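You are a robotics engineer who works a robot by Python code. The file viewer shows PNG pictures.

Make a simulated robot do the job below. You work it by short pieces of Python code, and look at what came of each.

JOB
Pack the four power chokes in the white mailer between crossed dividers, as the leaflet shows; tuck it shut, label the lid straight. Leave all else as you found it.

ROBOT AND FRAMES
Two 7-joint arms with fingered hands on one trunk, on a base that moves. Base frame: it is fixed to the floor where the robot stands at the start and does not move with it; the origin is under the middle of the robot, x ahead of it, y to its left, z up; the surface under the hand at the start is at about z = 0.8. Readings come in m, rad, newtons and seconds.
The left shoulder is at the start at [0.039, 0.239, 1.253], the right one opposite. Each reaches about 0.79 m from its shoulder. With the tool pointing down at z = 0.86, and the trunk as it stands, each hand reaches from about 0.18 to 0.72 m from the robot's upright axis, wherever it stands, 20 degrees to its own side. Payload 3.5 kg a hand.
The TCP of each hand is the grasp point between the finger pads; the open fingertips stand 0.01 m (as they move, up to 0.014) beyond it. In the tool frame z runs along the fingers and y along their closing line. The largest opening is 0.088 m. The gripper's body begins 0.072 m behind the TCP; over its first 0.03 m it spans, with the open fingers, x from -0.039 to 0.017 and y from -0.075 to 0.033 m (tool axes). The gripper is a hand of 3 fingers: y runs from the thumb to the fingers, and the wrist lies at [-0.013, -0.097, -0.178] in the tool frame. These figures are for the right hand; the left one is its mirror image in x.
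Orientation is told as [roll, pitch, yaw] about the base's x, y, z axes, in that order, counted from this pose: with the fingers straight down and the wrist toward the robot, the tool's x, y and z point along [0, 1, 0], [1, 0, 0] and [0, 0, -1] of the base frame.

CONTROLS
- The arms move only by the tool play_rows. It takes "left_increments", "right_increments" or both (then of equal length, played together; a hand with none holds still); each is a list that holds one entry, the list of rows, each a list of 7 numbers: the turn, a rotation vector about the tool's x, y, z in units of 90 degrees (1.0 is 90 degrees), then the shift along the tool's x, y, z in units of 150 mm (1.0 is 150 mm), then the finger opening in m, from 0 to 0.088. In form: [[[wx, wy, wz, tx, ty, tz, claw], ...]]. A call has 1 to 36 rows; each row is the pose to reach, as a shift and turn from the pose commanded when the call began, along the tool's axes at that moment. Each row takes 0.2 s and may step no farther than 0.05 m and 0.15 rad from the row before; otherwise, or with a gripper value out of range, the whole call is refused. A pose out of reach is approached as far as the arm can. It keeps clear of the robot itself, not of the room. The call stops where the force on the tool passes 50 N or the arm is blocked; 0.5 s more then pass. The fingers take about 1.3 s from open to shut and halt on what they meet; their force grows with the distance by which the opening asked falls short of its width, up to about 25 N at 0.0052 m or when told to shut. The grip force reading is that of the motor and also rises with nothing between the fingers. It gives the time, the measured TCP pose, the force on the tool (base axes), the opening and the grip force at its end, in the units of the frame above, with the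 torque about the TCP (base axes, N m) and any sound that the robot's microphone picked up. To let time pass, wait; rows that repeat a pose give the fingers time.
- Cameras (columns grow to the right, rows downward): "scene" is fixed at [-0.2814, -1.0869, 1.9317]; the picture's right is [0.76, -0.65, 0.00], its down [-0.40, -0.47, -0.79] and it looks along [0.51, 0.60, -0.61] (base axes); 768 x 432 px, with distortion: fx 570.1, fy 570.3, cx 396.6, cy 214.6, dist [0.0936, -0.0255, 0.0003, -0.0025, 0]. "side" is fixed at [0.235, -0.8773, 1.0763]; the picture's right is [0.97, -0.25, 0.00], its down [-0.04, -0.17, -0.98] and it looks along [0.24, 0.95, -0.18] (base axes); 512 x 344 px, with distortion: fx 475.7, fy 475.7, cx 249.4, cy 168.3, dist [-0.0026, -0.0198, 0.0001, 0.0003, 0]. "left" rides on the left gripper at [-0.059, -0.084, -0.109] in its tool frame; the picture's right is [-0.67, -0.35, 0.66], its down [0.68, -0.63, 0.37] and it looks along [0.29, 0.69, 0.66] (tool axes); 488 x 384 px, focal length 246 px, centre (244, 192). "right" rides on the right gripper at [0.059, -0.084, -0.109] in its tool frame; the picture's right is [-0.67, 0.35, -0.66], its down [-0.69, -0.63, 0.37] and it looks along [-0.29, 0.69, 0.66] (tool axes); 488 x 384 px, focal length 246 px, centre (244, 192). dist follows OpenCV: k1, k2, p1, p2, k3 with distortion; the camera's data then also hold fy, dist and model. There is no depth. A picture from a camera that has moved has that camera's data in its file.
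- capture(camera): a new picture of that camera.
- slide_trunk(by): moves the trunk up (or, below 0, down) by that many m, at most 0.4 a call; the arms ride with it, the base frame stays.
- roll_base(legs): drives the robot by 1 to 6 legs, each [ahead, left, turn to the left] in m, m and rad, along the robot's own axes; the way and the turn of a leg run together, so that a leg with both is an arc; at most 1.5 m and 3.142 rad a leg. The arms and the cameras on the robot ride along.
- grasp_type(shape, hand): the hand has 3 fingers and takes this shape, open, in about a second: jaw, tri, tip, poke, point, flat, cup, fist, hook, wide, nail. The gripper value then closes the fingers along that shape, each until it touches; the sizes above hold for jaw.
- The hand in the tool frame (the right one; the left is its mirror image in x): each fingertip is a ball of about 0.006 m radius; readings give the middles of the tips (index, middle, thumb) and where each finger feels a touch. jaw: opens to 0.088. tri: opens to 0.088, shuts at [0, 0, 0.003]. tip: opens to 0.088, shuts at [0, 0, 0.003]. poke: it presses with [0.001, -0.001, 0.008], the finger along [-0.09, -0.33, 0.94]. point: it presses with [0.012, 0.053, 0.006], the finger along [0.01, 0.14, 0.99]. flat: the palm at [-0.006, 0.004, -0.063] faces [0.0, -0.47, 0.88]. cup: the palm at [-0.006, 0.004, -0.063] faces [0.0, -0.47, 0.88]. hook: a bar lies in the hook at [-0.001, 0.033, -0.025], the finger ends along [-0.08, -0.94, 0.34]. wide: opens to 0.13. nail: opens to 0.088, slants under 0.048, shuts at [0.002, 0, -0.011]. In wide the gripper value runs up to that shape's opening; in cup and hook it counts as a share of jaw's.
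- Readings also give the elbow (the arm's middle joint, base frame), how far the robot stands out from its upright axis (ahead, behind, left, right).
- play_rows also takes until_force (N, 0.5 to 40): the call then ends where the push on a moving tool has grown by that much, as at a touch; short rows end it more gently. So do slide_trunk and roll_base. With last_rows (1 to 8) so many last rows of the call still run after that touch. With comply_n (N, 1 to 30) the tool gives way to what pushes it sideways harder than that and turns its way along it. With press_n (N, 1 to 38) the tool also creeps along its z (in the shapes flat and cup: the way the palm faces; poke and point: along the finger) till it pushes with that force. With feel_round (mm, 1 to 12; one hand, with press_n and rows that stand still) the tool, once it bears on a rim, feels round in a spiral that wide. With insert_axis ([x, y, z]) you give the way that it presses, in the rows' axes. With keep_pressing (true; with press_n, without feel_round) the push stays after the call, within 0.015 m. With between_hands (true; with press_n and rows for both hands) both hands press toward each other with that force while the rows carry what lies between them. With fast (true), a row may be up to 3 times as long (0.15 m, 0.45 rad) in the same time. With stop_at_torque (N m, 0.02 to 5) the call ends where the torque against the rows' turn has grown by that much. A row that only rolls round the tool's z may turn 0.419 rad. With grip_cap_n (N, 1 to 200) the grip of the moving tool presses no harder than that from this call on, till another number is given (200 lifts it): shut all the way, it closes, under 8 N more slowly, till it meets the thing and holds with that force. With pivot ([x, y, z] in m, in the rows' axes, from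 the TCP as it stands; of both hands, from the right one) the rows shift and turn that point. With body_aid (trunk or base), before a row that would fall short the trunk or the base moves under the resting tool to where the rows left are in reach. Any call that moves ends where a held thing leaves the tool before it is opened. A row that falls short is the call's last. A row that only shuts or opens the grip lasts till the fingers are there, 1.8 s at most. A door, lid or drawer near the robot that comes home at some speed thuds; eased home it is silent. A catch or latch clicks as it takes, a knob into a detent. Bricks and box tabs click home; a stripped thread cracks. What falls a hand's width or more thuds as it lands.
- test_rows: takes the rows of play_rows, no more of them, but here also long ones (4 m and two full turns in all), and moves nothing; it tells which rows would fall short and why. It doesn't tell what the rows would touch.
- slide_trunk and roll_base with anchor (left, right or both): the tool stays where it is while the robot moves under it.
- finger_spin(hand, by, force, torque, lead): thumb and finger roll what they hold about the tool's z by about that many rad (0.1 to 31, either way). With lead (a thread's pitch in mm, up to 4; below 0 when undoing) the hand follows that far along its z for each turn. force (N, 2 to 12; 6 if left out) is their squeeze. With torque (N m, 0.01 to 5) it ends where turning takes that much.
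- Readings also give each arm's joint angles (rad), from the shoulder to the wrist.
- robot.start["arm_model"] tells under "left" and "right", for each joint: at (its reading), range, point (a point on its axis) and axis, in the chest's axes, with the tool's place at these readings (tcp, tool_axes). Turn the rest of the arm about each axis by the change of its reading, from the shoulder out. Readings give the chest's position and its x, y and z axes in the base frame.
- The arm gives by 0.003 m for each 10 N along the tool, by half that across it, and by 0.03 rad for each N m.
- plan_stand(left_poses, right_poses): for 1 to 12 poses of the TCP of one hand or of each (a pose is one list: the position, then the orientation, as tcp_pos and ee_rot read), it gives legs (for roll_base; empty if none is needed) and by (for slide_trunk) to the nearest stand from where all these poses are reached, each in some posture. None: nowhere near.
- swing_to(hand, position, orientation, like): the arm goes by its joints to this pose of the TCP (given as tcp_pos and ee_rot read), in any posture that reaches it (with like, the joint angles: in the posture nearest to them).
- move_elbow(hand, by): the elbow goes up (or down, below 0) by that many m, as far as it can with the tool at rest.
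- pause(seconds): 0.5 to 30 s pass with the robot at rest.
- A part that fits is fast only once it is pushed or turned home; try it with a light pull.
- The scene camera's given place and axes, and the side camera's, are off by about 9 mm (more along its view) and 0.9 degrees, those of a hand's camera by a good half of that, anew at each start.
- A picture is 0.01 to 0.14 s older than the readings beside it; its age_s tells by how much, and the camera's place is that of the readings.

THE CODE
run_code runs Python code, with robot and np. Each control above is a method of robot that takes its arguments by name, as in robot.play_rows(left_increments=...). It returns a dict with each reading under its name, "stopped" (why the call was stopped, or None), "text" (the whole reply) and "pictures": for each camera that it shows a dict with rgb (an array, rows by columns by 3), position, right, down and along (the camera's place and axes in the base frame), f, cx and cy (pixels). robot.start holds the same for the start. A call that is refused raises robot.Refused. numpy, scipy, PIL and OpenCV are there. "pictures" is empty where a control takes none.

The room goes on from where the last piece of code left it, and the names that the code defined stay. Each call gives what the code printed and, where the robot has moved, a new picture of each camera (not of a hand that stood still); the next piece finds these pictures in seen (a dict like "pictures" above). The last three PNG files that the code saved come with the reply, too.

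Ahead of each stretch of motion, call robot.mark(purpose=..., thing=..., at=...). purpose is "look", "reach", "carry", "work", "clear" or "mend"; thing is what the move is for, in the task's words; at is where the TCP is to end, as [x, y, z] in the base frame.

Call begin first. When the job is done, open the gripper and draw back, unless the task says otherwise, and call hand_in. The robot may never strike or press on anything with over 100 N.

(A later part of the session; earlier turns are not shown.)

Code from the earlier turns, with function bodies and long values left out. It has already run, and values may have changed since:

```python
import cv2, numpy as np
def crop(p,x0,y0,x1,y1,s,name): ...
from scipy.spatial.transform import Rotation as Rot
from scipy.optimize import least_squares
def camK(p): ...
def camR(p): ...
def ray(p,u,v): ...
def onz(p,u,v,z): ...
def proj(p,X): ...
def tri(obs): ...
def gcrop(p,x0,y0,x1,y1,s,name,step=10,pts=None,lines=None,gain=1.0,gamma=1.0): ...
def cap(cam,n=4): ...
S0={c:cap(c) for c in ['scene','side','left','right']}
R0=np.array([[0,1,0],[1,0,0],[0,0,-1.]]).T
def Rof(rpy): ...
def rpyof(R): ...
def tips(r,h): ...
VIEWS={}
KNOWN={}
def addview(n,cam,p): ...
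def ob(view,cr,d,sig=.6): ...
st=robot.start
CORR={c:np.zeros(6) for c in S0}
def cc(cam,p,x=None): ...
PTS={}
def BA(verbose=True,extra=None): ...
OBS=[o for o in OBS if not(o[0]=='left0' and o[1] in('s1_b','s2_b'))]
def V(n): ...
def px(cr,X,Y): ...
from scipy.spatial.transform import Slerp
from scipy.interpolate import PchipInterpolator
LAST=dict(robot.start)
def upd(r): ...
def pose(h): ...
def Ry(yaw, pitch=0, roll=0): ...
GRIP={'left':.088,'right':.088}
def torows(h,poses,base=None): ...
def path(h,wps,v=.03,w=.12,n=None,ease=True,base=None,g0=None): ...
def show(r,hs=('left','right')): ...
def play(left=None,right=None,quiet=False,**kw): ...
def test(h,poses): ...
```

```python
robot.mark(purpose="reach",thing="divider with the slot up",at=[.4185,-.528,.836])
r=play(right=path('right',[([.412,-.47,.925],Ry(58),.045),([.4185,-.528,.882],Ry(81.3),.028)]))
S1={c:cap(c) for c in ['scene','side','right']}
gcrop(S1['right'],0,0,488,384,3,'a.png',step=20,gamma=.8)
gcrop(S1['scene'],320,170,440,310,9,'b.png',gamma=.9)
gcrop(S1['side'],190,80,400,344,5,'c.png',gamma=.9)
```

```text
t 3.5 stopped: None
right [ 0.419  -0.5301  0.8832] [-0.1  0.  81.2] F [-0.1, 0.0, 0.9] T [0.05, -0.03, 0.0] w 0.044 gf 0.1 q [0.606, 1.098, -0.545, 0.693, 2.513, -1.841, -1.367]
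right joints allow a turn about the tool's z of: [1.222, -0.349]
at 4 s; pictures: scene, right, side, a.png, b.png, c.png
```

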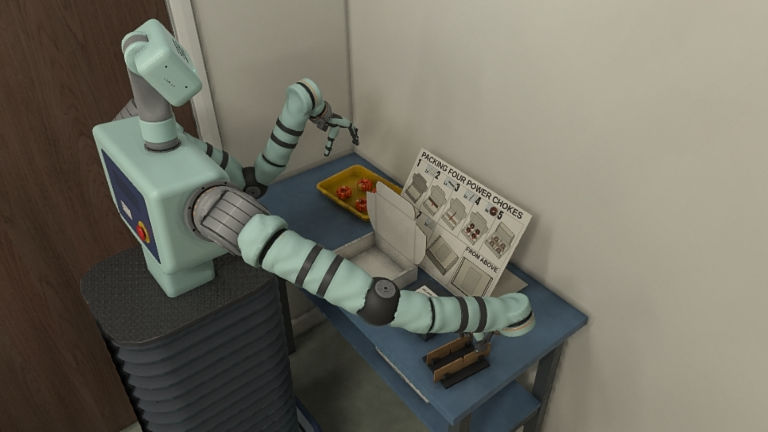

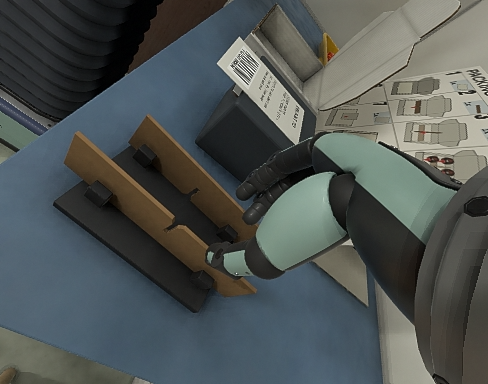

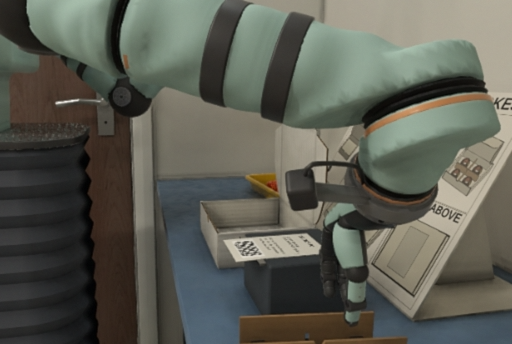

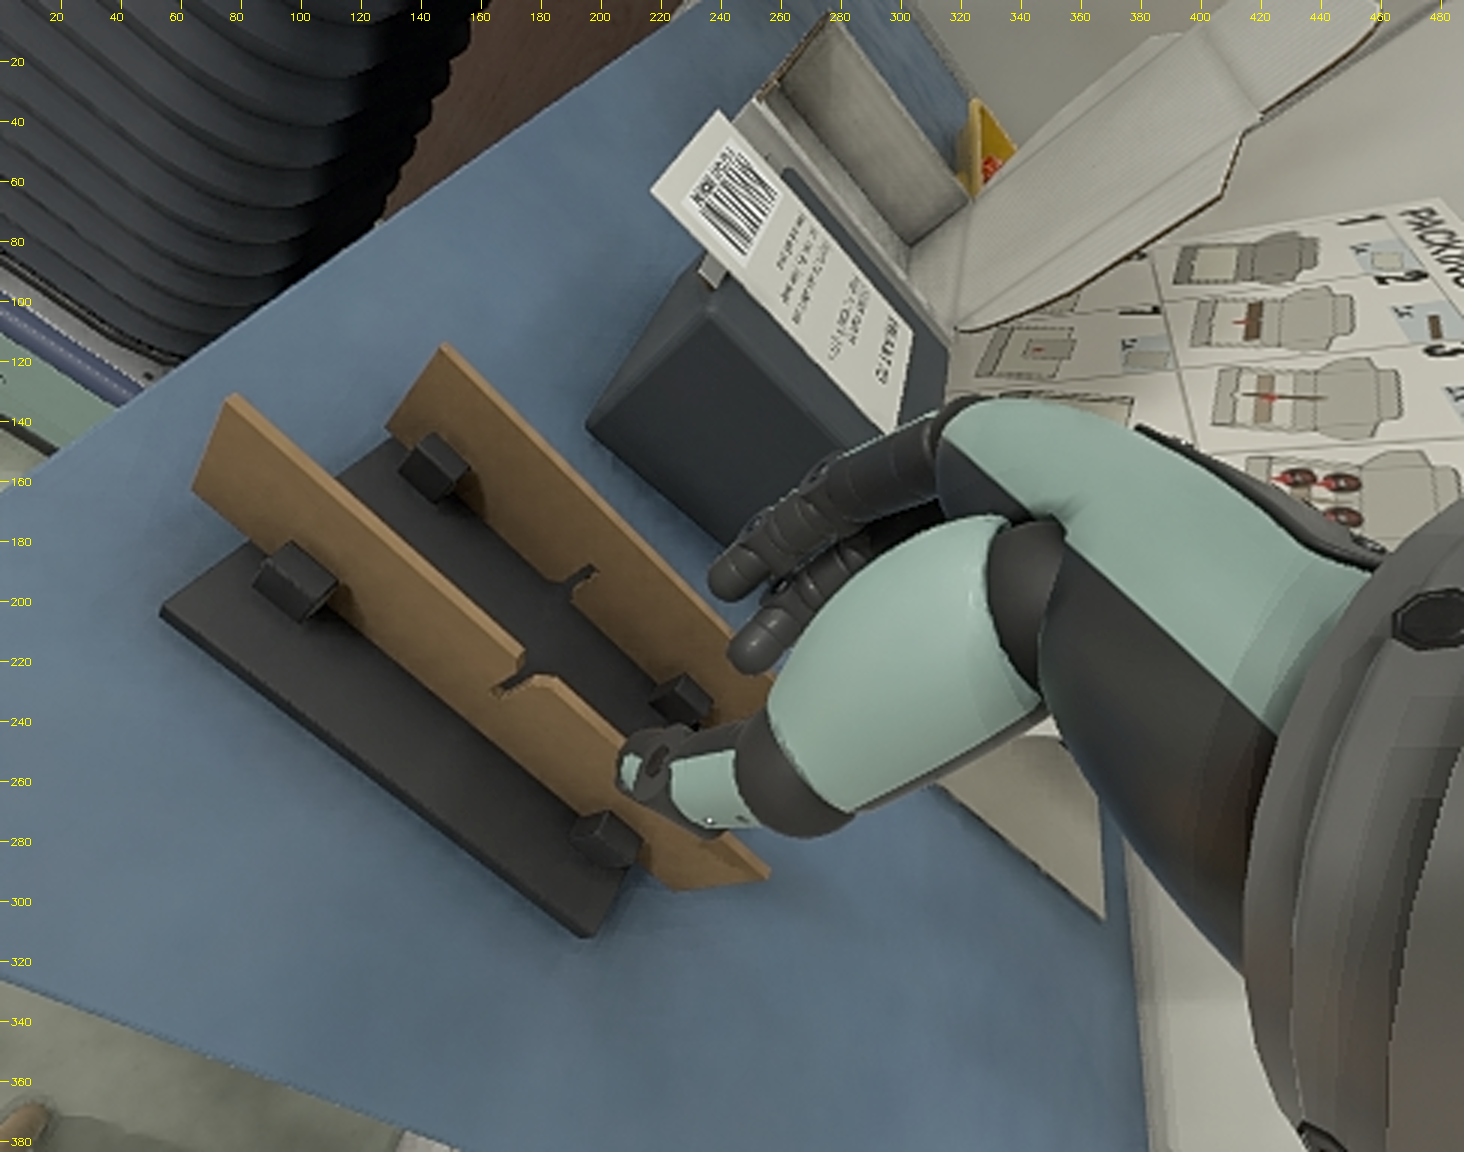

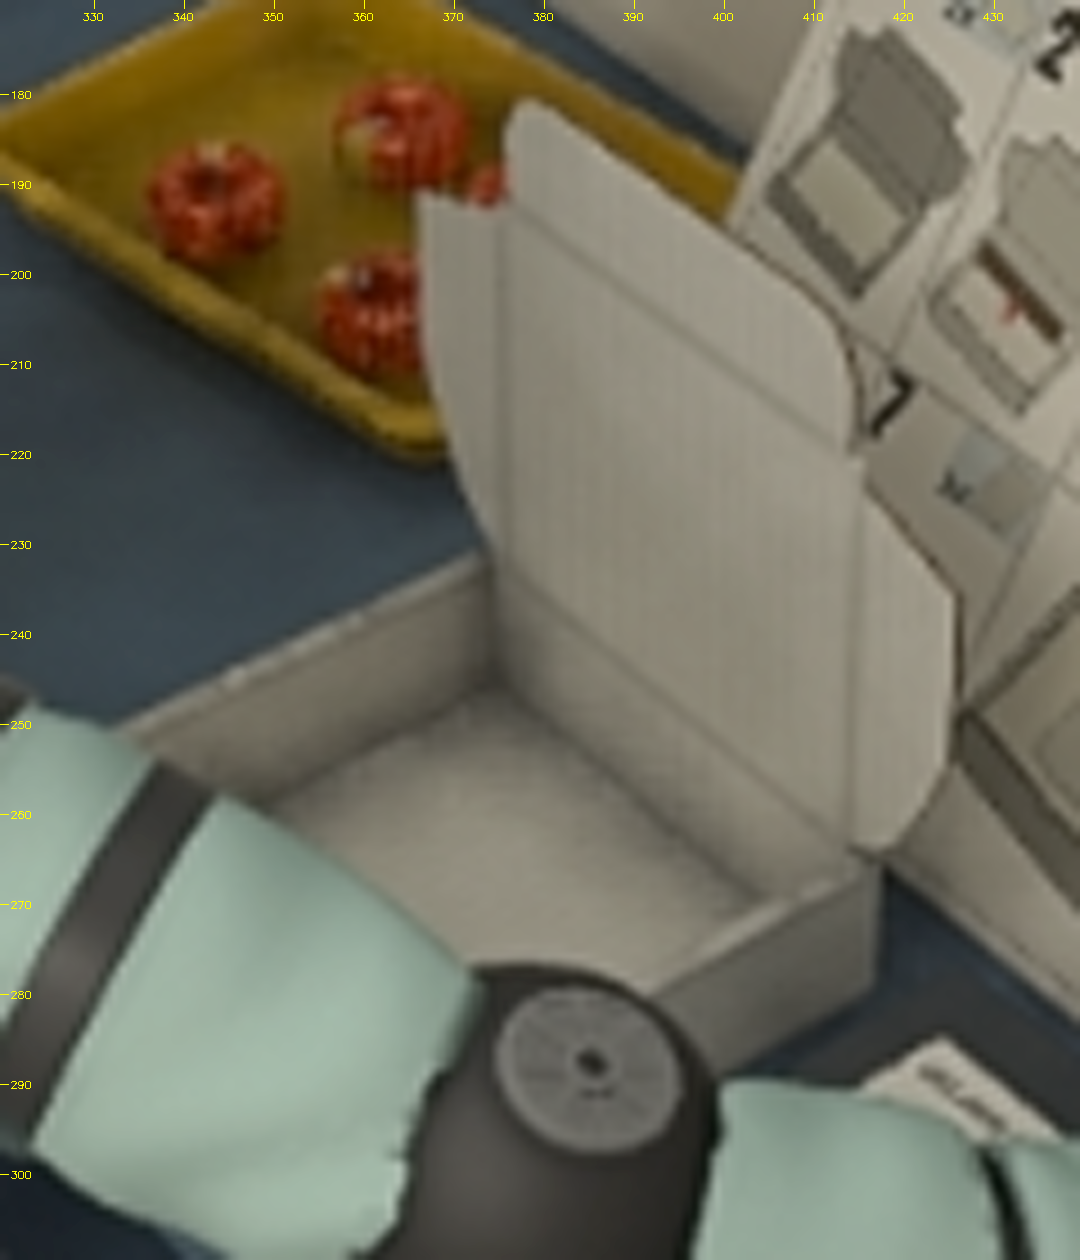

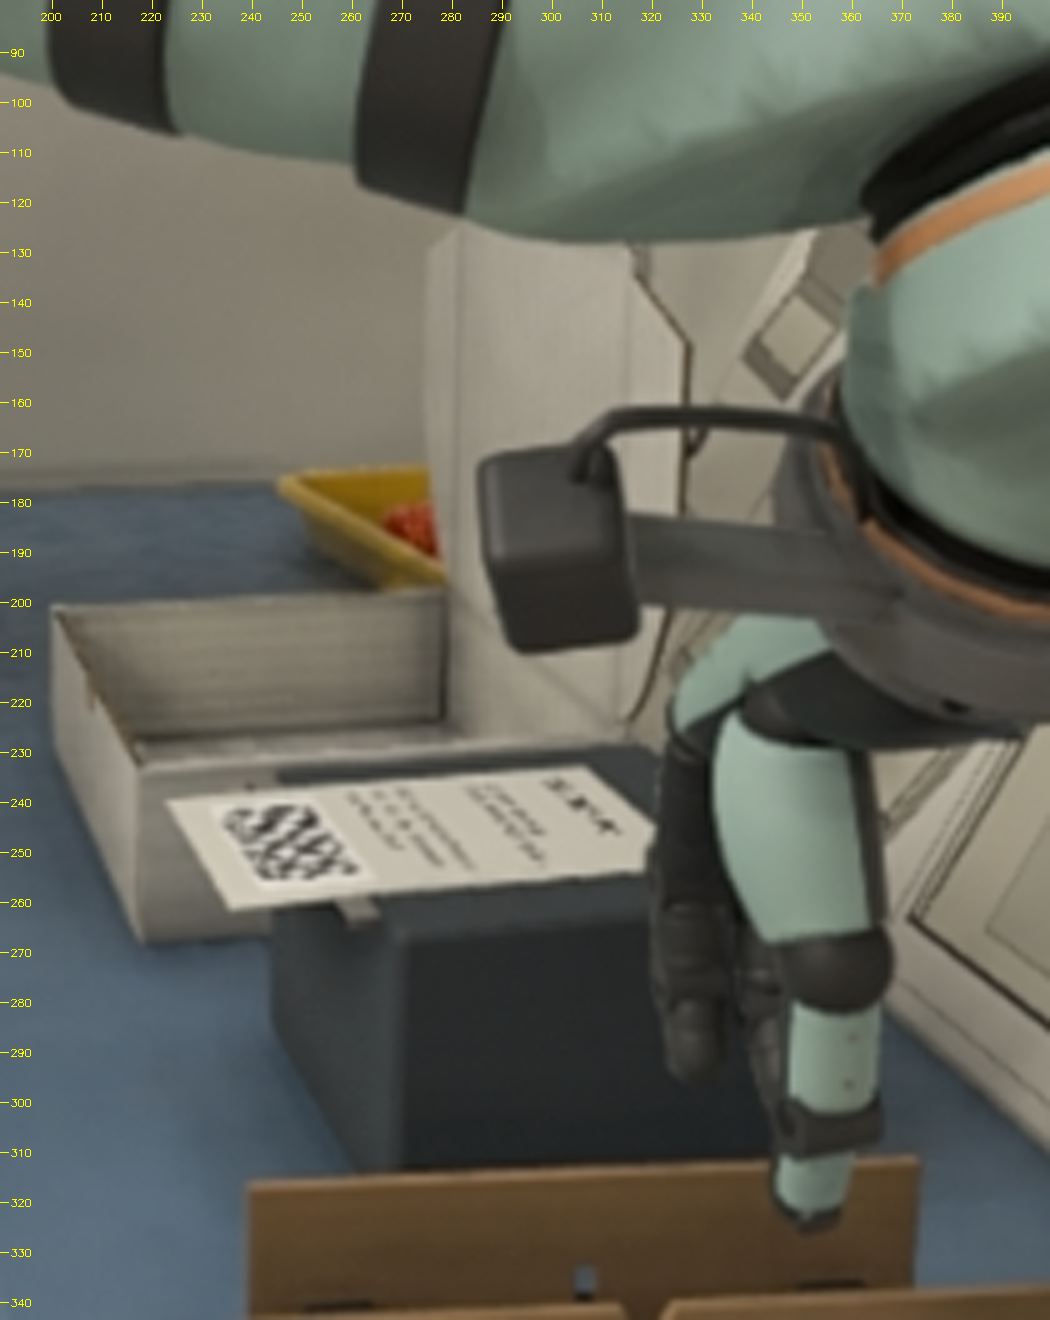

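```python
r=robot.capture(camera='right'); print(r['text']); print(r.keys())
gcrop(S1['right'],50,100,280,320,6,'a.png',gamma=.8)
gcrop(S1['right'],200,0,470,150,5,'b.png',gamma=.9)
print(LAST['right_fingertips'])
```

```text
taken
dict_keys(['stopped', 'text', 'taken', 'pictures'])
[[0.0052, 0.0457, 0.0029], [-0.0097, 0.0197, 0.0032], [-0.0001, -0.0208, 0.0031]]
at 4 s; pictures: a.png, b.png
```

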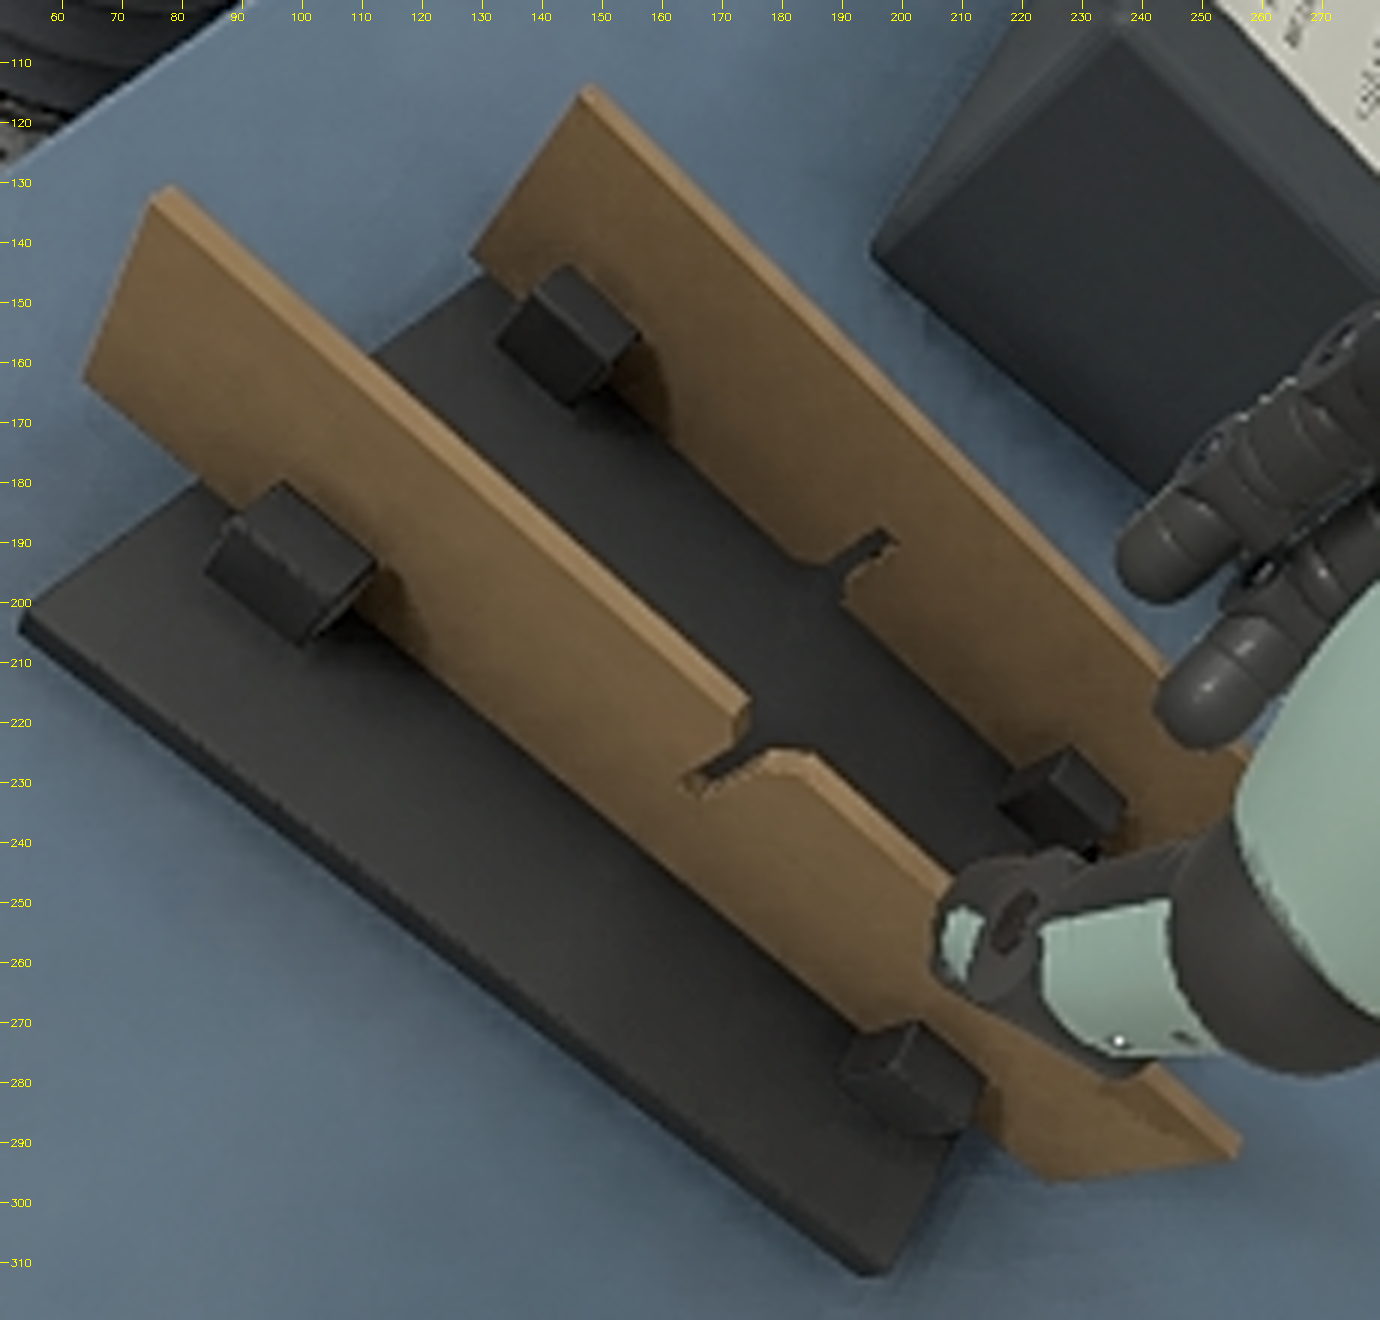

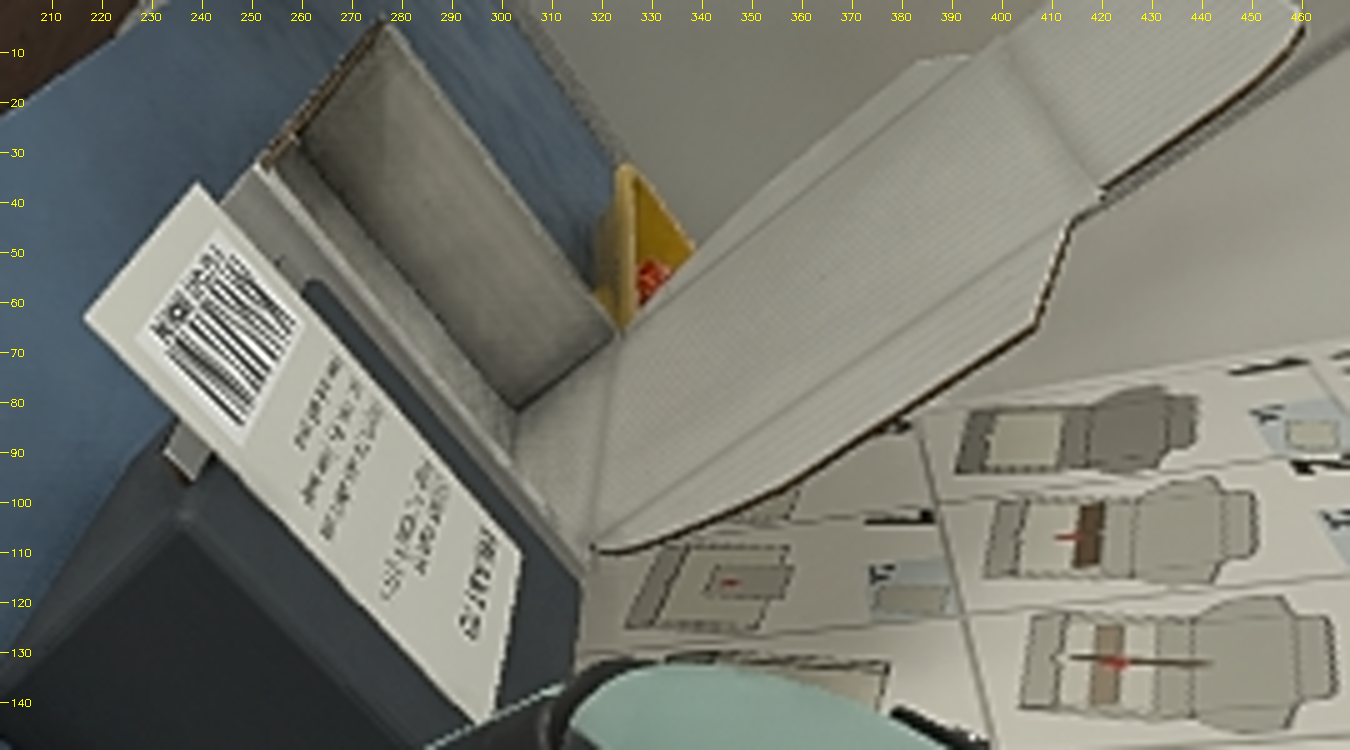

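```python
def tipsnow(h):
    r=robot.test_rows(**{h+'_increments':[[[0,0,0,0,0,0,GRIP[h]]]]}); print(r['text']); return r
r=tipsnow('right'); print({k:v for k,v in r.items() if k not in('text','pictures')})
addview('right1','right',S1['right']); addview('scene1','scene',S1['scene']); addview('side1','side',S1['side'])
ob('right1',(50,100,6),dict(d1near=(160,192),d2near=(587,89),d1far=(1240,1148),d1nb=(82,377),d2nb=(469,254),rackNR=(20,630),rackFR=(880,1276),dispFRb=(872,254)))
ob('scene0',(400,310,10),dict(d1nb=(342,726),d2nb=(266,543),rackNR=(458,793),rackFR=(897,553)),.8)
ob('right1',(200,0,5),dict(labBL=(198,183),labBR=(83,318),labTL=(523,557),boxFLt=(385,20),boxFRt=(256,166),earRtip=(1035,328),earLtip=(917,62),inBLb=(518,408),inBLt=(619,337),s1_b=(956,473),s2_b=(986,577),earRroot=(592,549),flapR=(1100,192)))
ob('side1',(190,80,5),dict(inBLb=(443,720),inBLt=(445,594),earRroot=(627,723)))
ob('scene1',(320,170,9),dict(inBLb=(495,690),inBLt=(493,562),boxBRt=(882,866),boxBRb=(873,985),earRroot=(851,849),flapR=(851,455)),.8)
ob('right0',(0,0,5),dict(boxBRb=(690,588),earRroot=(730,398)),.8)
ob('left0',(210,20,4),dict(inBLb=(958,806),inBLt=(905,783)),1.)
BA()
v=V('right1'); p,Q=pose('right')
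for t in ([.005,.0457,.003],[.005,.035,.003],[.005,.03,.003],[.005,.02,.003],[-.0097,.0197,.003],[0,-.0208,.003]): print(t,proj(v,p+Q@np.array(t)))
```

```text
every row is in reach
right fingertips at the last pose, as now bent (base frame): [[0.418, -0.499, 0.881], [0.43, -0.51, 0.881], [0.415, -0.548, 0.882]]
{'stopped': None, 'every row is in reach': '', 'right fingertips at the last pose, as now bent (base frame)': [[0.418, -0.499, 0.881], [0.43, -0.51, 0.881], [0.415, -0.548, 0.882]]}
scene [-0.0067  0.0035  0.0104 -0.001   0.001  -0.0049]
side [ 0.0042 -0.0065  0.0076  0.0056  0.0035 -0.0137]
left [-0.0009  0.0017  0.001  -0.0028 -0.001   0.0022]
right [ 0.0035  0.002   0.0051  0.0037  0.0051 -0.005 ]
labTL [ 0.4684 -0.3153  0.8747] [('scene0', 0.2), ('side0', 0.3), ('right0', 0.4), ('right1', 0.3)]
labTR [ 0.4675 -0.3918  0.8748] [('scene0', 0.1), ('side0', 0.2), ('right0', 0.5)]
labBL [ 0.3534 -0.315   0.8742] [('scene0', 0.3), ('side0', 0.5), ('right0', 0.9), ('right1', 0.2)]
labBR [ 0.3529 -0.3916  0.8739] [('scene0', 0.3), ('side0', 0.5), ('right0', 1.0), ('right1', 0.2)]
boxFLt [ 0.3674 -0.0282  0.8527] [('scene0', 0.5), ('side0', 0.7), ('right1', 0.8)]
earRtip [ 0.5173 -0.2619  0.9816] [('scene0', 0.3), ('side0', 0.6), ('right1', 0.5)]
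earLtip [ 0.5201 -0.0018  0.9811] [('scene0', 0.3), ('left0', 0.1), ('right1', 0.4)]
rightthb0 [ 0.3504 -0.3465  0.9267] [('scene0', 0.6), ('side0', 1.1)]
dispFRb [ 0.3865 -0.4116  0.8009] [('scene0', 0.1), ('right1', 0.2)]
ch_b [0.6837 0.2296 0.811 ] [('scene0', 0.2), ('left0', 0.7)]
d2far [ 0.4737 -0.489   0.8463] [('scene0', 0.2), ('side0', 0.2), ('right0', 0.5)]
d2near [ 0.3384 -0.4692  0.8474] [('scene0', 0.1), ('side0', 0.1), ('right1', 0.3)]
d1far [ 0.4789 -0.5414  0.8467] [('scene0', 0.1), ('side0', 0.4), ('right0', 0.7), ('right1', 0.6)]
d1near [ 0.3175 -0.5166  0.8474] [('scene0', 0.5), ('right1', 0.4)]
lfTL [ 0.7139 -0.0212  1.0655] [('scene0', 0.3), ('side0', 0.2), ('left0', 0.2)]
lfTR [ 0.7055 -0.4438  1.0647] [('scene0', 0.3), ('right0', 0.4)]
lfBR [ 0.5546 -0.4416  0.8006] [('scene0', 0.3), ('side0', 0.1)]
fa_BL [ 0.5676 -0.3165  0.8228] [('scene0', 0.2), ('side0', 0.1), ('right0', 0.3)]
fa_TL [ 0.6096 -0.317   0.8958] [('scene0', 0.2), ('side0', 0.1), ('right0', 0.3)]
fa_BR [ 0.5641 -0.4256  0.8235] [('scene0', 0.1), ('side0', 0.1)]
s7_r [ 0.6041 -0.3047  0.8872] [('scene0', 0.1), ('side0', 0.0), ('right0', 0.3)]
s7_b [ 0.5696 -0.2848  0.8261] [('scene0', 0.3), ('side0', 0.1), ('right0', 0.3)]
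s1_b [ 0.6355 -0.085   0.9321] [('scene0', 0.4), ('side0', 0.4), ('left0', 0.3), ('right1', 0.2)]
s5_b [ 0.6342 -0.416   0.942 ] [('scene0', 0.3), ('side0', 0.1), ('right0', 0.3)]
s5_t [ 0.6781 -0.3738  1.017 ] [('scene0', 0.2), ('side0', 0.1), ('right0', 0.3)]
s5_r [ 0.6713 -0.4251  1.008 ] [('scene0', 0.2), ('side0', 0.2), ('right0', 0.3)]
s4_b [ 0.6307 -0.3282  0.9324] [('scene0', 0.2), ('side0', 0.1), ('right0', 0.3)]
s2_b [ 0.634  -0.1662  0.9321] [('scene0', 0.4), ('side0', 0.2), ('left0', 0.3), ('right1', 0.3)]
fal_TL [ 0.6032 -0.3506  0.8861] [('scene0', 0.1), ('side0', 0.2), ('right0', 0.3)]
fal_BL [ 0.5721 -0.3495  0.8324] [('scene0', 0.2), ('side0', 0.2), ('right0', 0.3)]
leftthb0 [0.4387 0.0706 1.1033] [('scene0', 0.7)]
boxFRt [ 0.3622 -0.2312  0.8554] [('side0', 0.3), ('right1', 0.4)]
rightmid0 [ 0.4503 -0.3563  0.9246] [('side0', 2.1), ('right0', 0.1)]
leftidx0 [0.5387 0.0653 1.1014] [('side0', 0.9), ('left0', 0.3)]
rightidx0 [ 0.4486 -0.3412  0.9263] [('right0', 0.6)]
boxBRt [ 0.5185 -0.2328  0.8534] [('right0', 0.3), ('scene1', 0.1)]
leftmid0 [0.5394 0.0799 1.1012] [('left0', 0.4)]
d1nb [ 0.3173 -0.518   0.8077] [('right1', 0.3), ('scene0', 0.2)]
d2nb [ 0.3382 -0.4696  0.8062] [('right1', 0.4), ('scene0', 1.0)]
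rackNR [ 0.3301 -0.5434  0.7994] [('right1', 0.3), ('scene0', 0.2)]
rackFR [ 0.4618 -0.5624  0.7978] [('right1', 0.5), ('scene0', 0.6)]
inBLb [ 0.5155 -0.0485  0.8062] [('right1', 0.5), ('side1', 0.4), ('scene1', 1.3), ('left0', 1.6)]
inBLt [ 0.519  -0.0389  0.8532] [('right1', 0.9), ('side1', 0.1), ('scene1', 0.2), ('left0', 0.6)]
earRroot [ 0.5183 -0.2203  0.8545] [('right1', 0.3), ('side1', 1.1), ('scene1', 0.7), ('right0', 0.4)]
flapR [ 0.5178 -0.2138  1.0044] [('right1', 0.3), ('scene1', 0.1)]
boxBRb [ 0.5161 -0.2339  0.8068] [('scene1', 0.4), ('right0', 0.4)]
[0.005, 0.0457, 0.003] [[250.0991 177.6404]]
[0.005, 0.035, 0.003] [[245.0682 186.4204]]
[0.005, 0.03, 0.003] [[242.5702 190.78  ]]
[0.005, 0.02, 0.003] [[237.2631 200.0421]]
[-0.0097, 0.0197, 0.003] [[251.4402 214.735 ]]
[0, -0.0208, 0.003] [[216.3395 252.9238]]
at 4 s; pictures: scene, side
```

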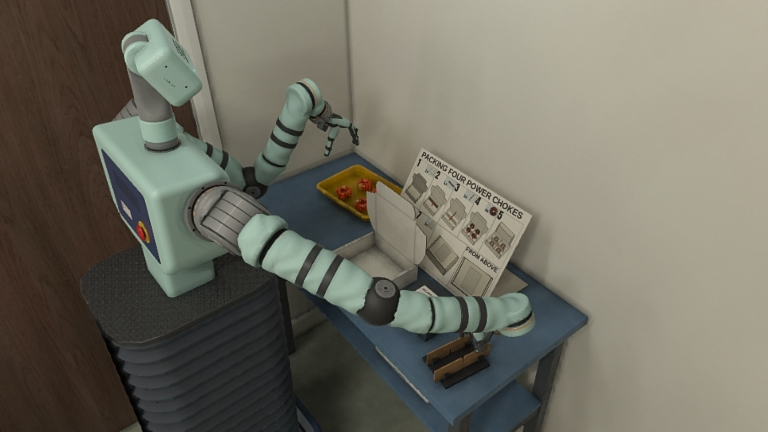

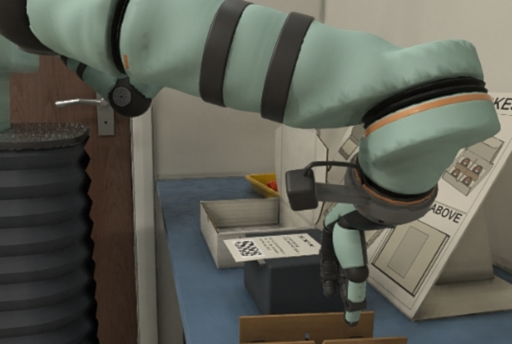

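```python
def hold(h,g,n=1):
    p,Q=pose(h); return [(p,Q,g)]*n
r=play(right=path('right',[([.420,-.5323,.836],Ry(81.3),.022)],v=.012),until_force=4)
print(LAST['right_fingertips'])
if r['stopped'] is None:
    r=play(right=hold('right',0.0,2),grip_cap_n=10)
    print(LAST['right_fingertips'])
S2={c:cap(c) for c in ['right']}
gcrop(S2['right'],0,60,360,384,4,'a.png',step=20,gamma=.8)
```

```text
t 6.6 stopped: None
right [ 0.4201 -0.5334  0.8394] [ 0.1  0.1 81.2] F [0.4, 0.5, 0.0] T [-0.02, 0.0, 0.02] w 0.0209 gf 0.0 q [0.777, 0.916, -0.597, 0.23, 2.456, -1.892, -1.599]
right hand out of reach, approached as far as the arm can: row 5 (row 5: the arm is stretched; short by 0.006 m and 0.0 rad) | right joints allow a turn about the tool's z of: [1.222, 0.0]
[[0.0047, 0.0165, 0.0035], [-0.0081, 0.0166, 0.0038], [-0.0003, -0.0174, 0.0018]]
t 8.2 stopped: None
right [ 0.4203 -0.5332  0.8394] [ 0.1  0.1 81.2] F [-0.6, -0.3, 0.0] T [0.02, -0.02, 0.0] w 0.0003 gf 9.7 q [0.775, 0.916, -0.597, 0.23, 2.456, -1.892, -1.597]
left_mean force: [0.23, -0.14, 0.13] | right_mean force: [-0.08, 0.17, 0.17] | right_touch: [[0.0059, -0.001, 0.0027], [-0.0102, -0.0009, 0.0032], [0.0002, -0.0042, 0.0024]] | right joints allow a turn about the tool's z of: [1.222, 0.0]
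[[0.0053, 0.0034, 0.0021], [-0.01, 0.004, 0.0031], [0.0006, -0.0083, 0.002]]
at 8 s; pictures: scene, right, side, a.png
```

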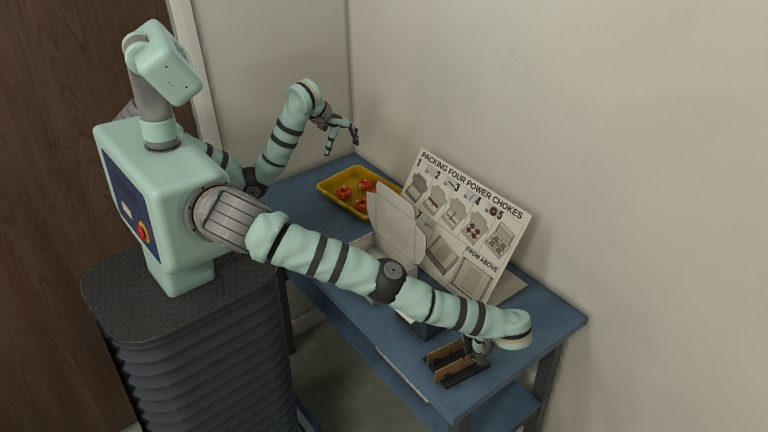

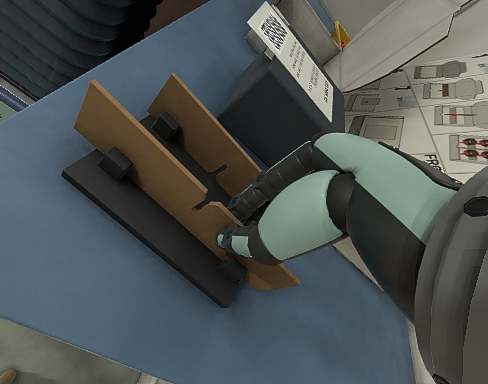

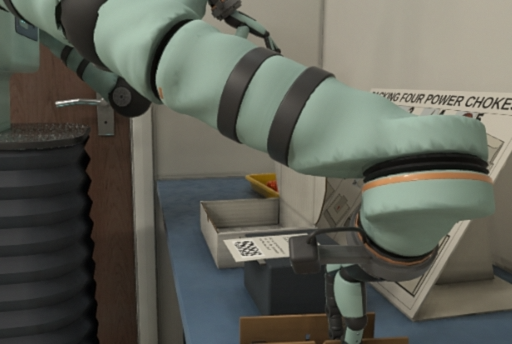

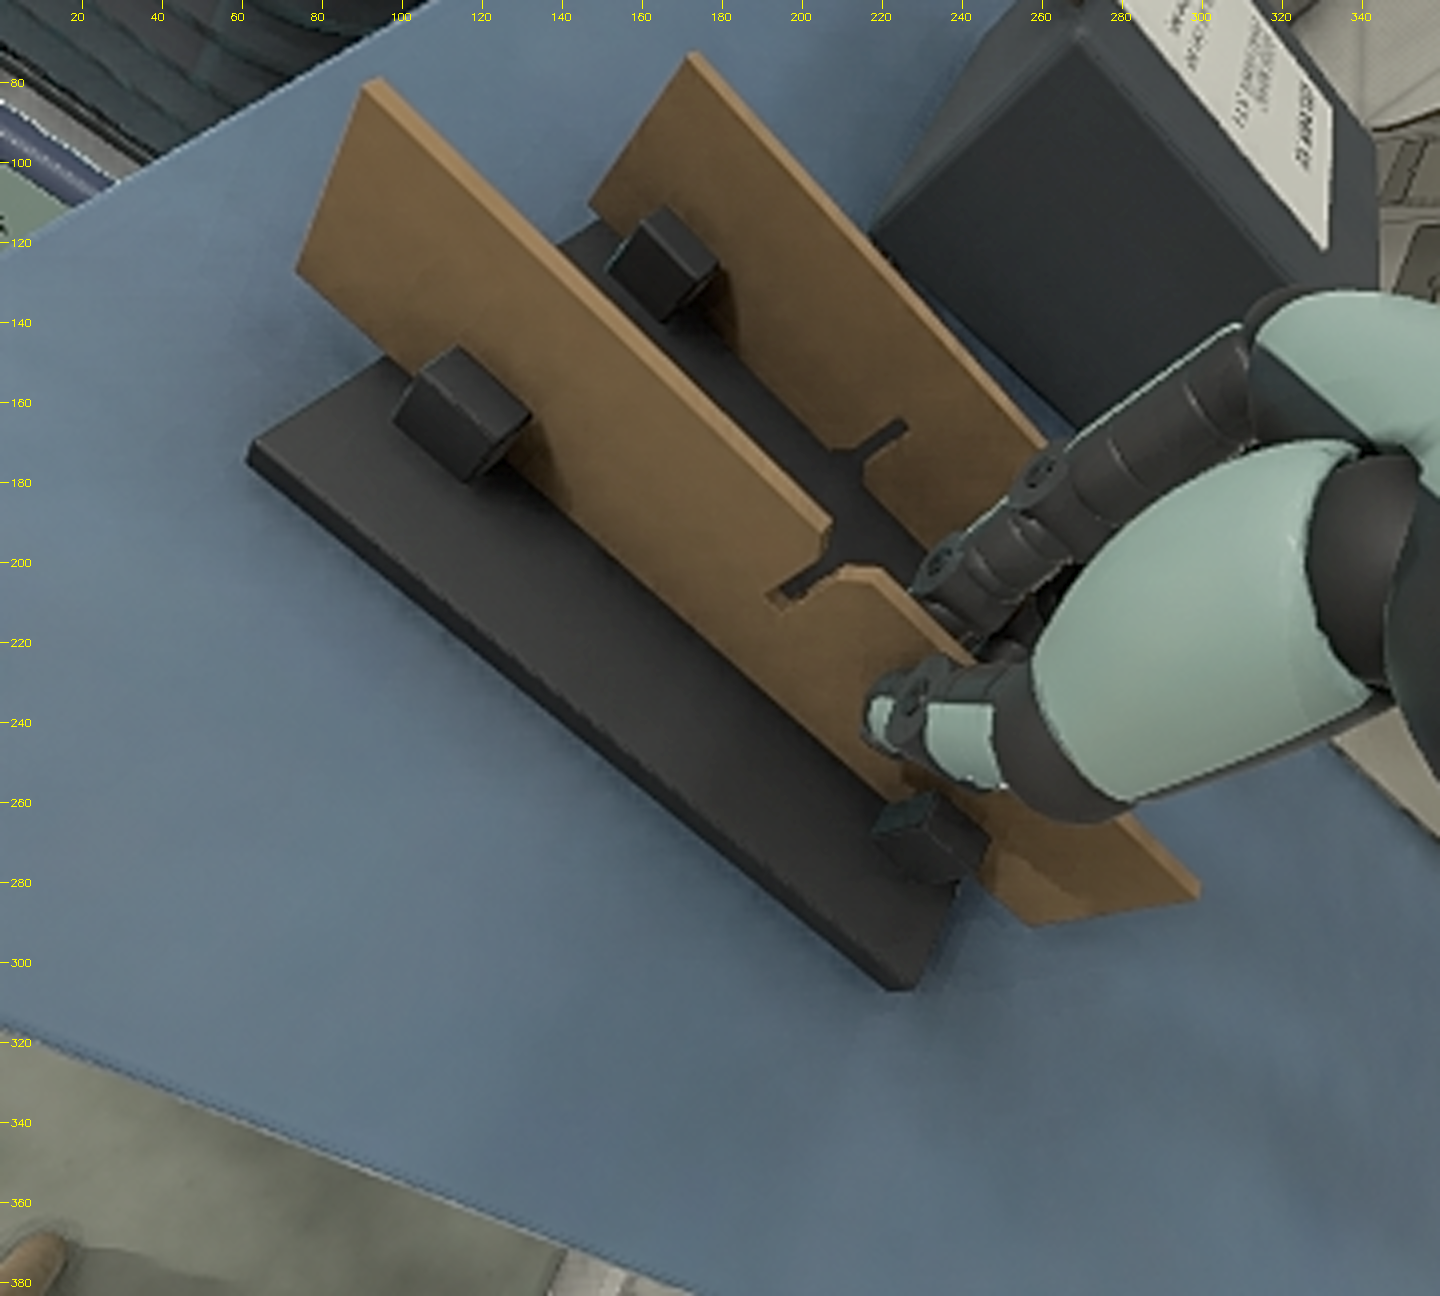

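```python
addview('right2','right',S2['right'])
ob('right2',(0,60,4),dict(d2near=(693,55),d2nb=(588,205),rackNR=(247,463),dispFRb=(870,235),labTR=(1325,250)))
robot.mark(purpose="carry",thing="divider with the slot up",at=[.442,-.153,.836])
p,Q=pose('right')
pp=path('right',[(p+[0,0,.03],Q,0),([.418,-.50,.925],Ry(74),0),([.418,-.32,.945],Ry(35),0),([.435,-.18,.93],Ry(5),0),([.441,-.153,.903],Ry(0),0)],v=.028,w=.1)
print(len(pp)); r=play(right=pp)
S3={c:cap(c) for c in ['scene','side','right']}
gcrop(S3['right'],0,0,488,384,3,'a.png',step=20,gamma=.9)
gcrop(S3['side'],170,100,350,290,6,'c.png',gamma=.9)
```

```text
22
t 13.1 stopped: None
right [ 0.4388 -0.1492  0.9048] [0.1 0.2 0.5] F [0.4, 0.4, 0.1] T [0.01, -0.01, -0.04] w 0.0003 gf 10.1 q [0.597, 0.757, -0.881, 2.046, 0.845, -1.703, 1.656]
right_touch: [[0.006, -0.0013, 0.0028], [-0.0099, -0.0011, 0.0037], [-0.0006, -0.0037, 0.0022]] | right joints allow a turn about the tool's z of: [1.222, -5.236]
at 13 s; pictures: scene, right, side, a.png, c.png
```

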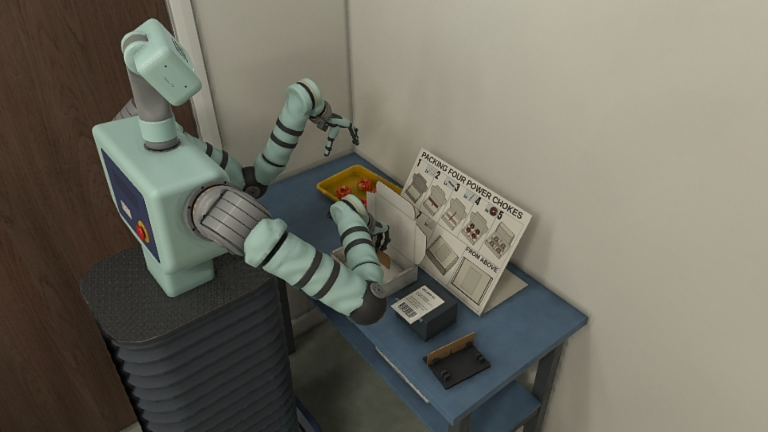

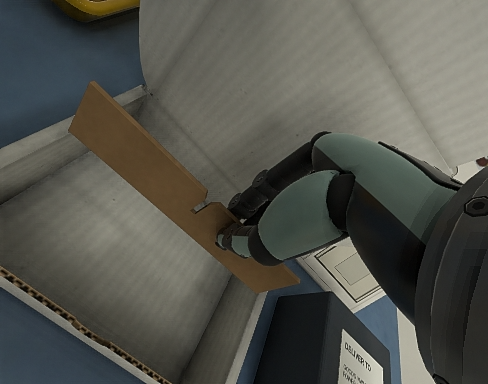

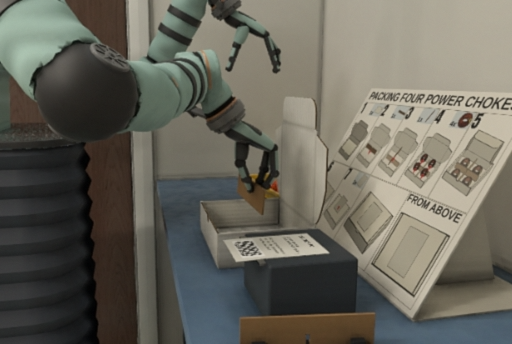

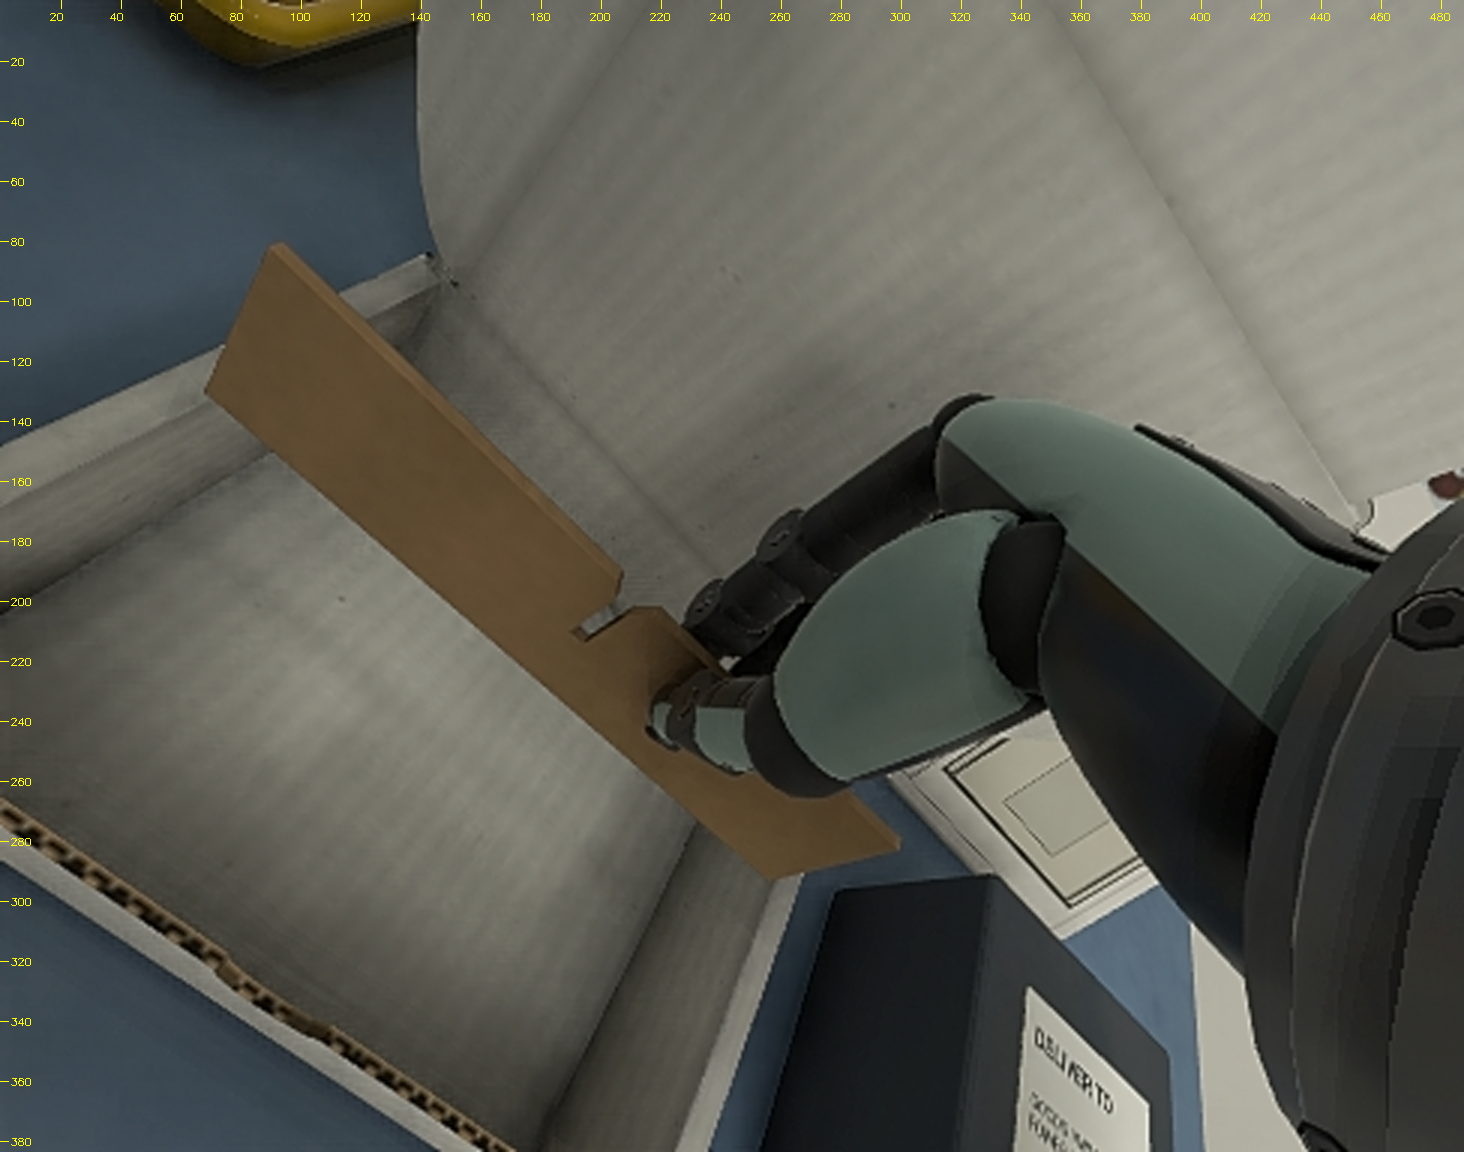

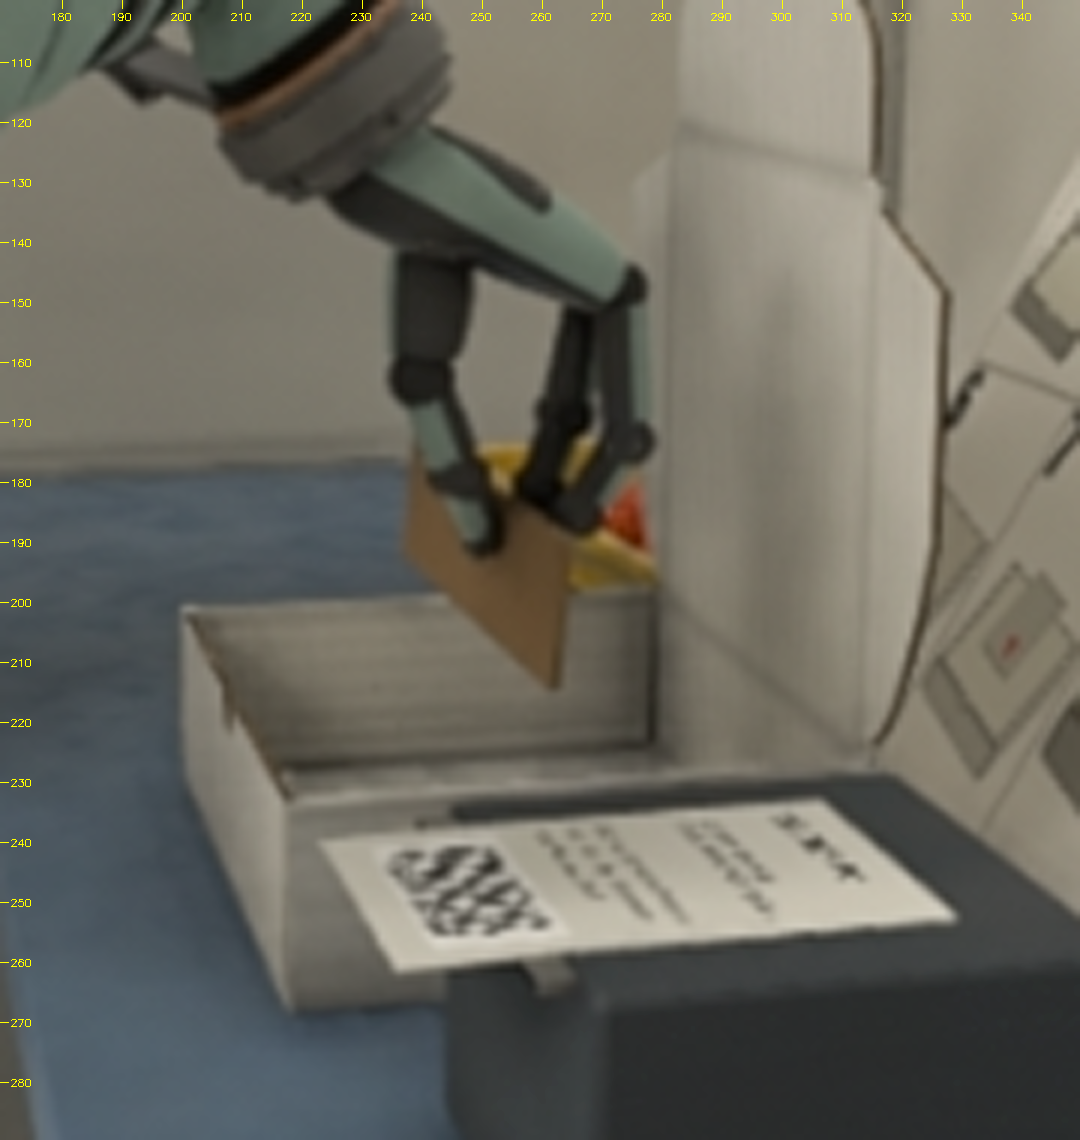

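```python
addview('right3','right',S3['right']); addview('side3','side',S3['side']); addview('scene3','scene',S3['scene'])
gcrop(S3['right'],0,70,200,220,7,'a.png',gamma=.8)
gcrop(S3['right'],160,180,400,384,6,'b.png',gamma=.8)
gcrop(S3['right'],0,240,200,384,7,'c.png',gamma=.8)
```

```text
at 13 s; pictures: a.png, b.png, c.png
```

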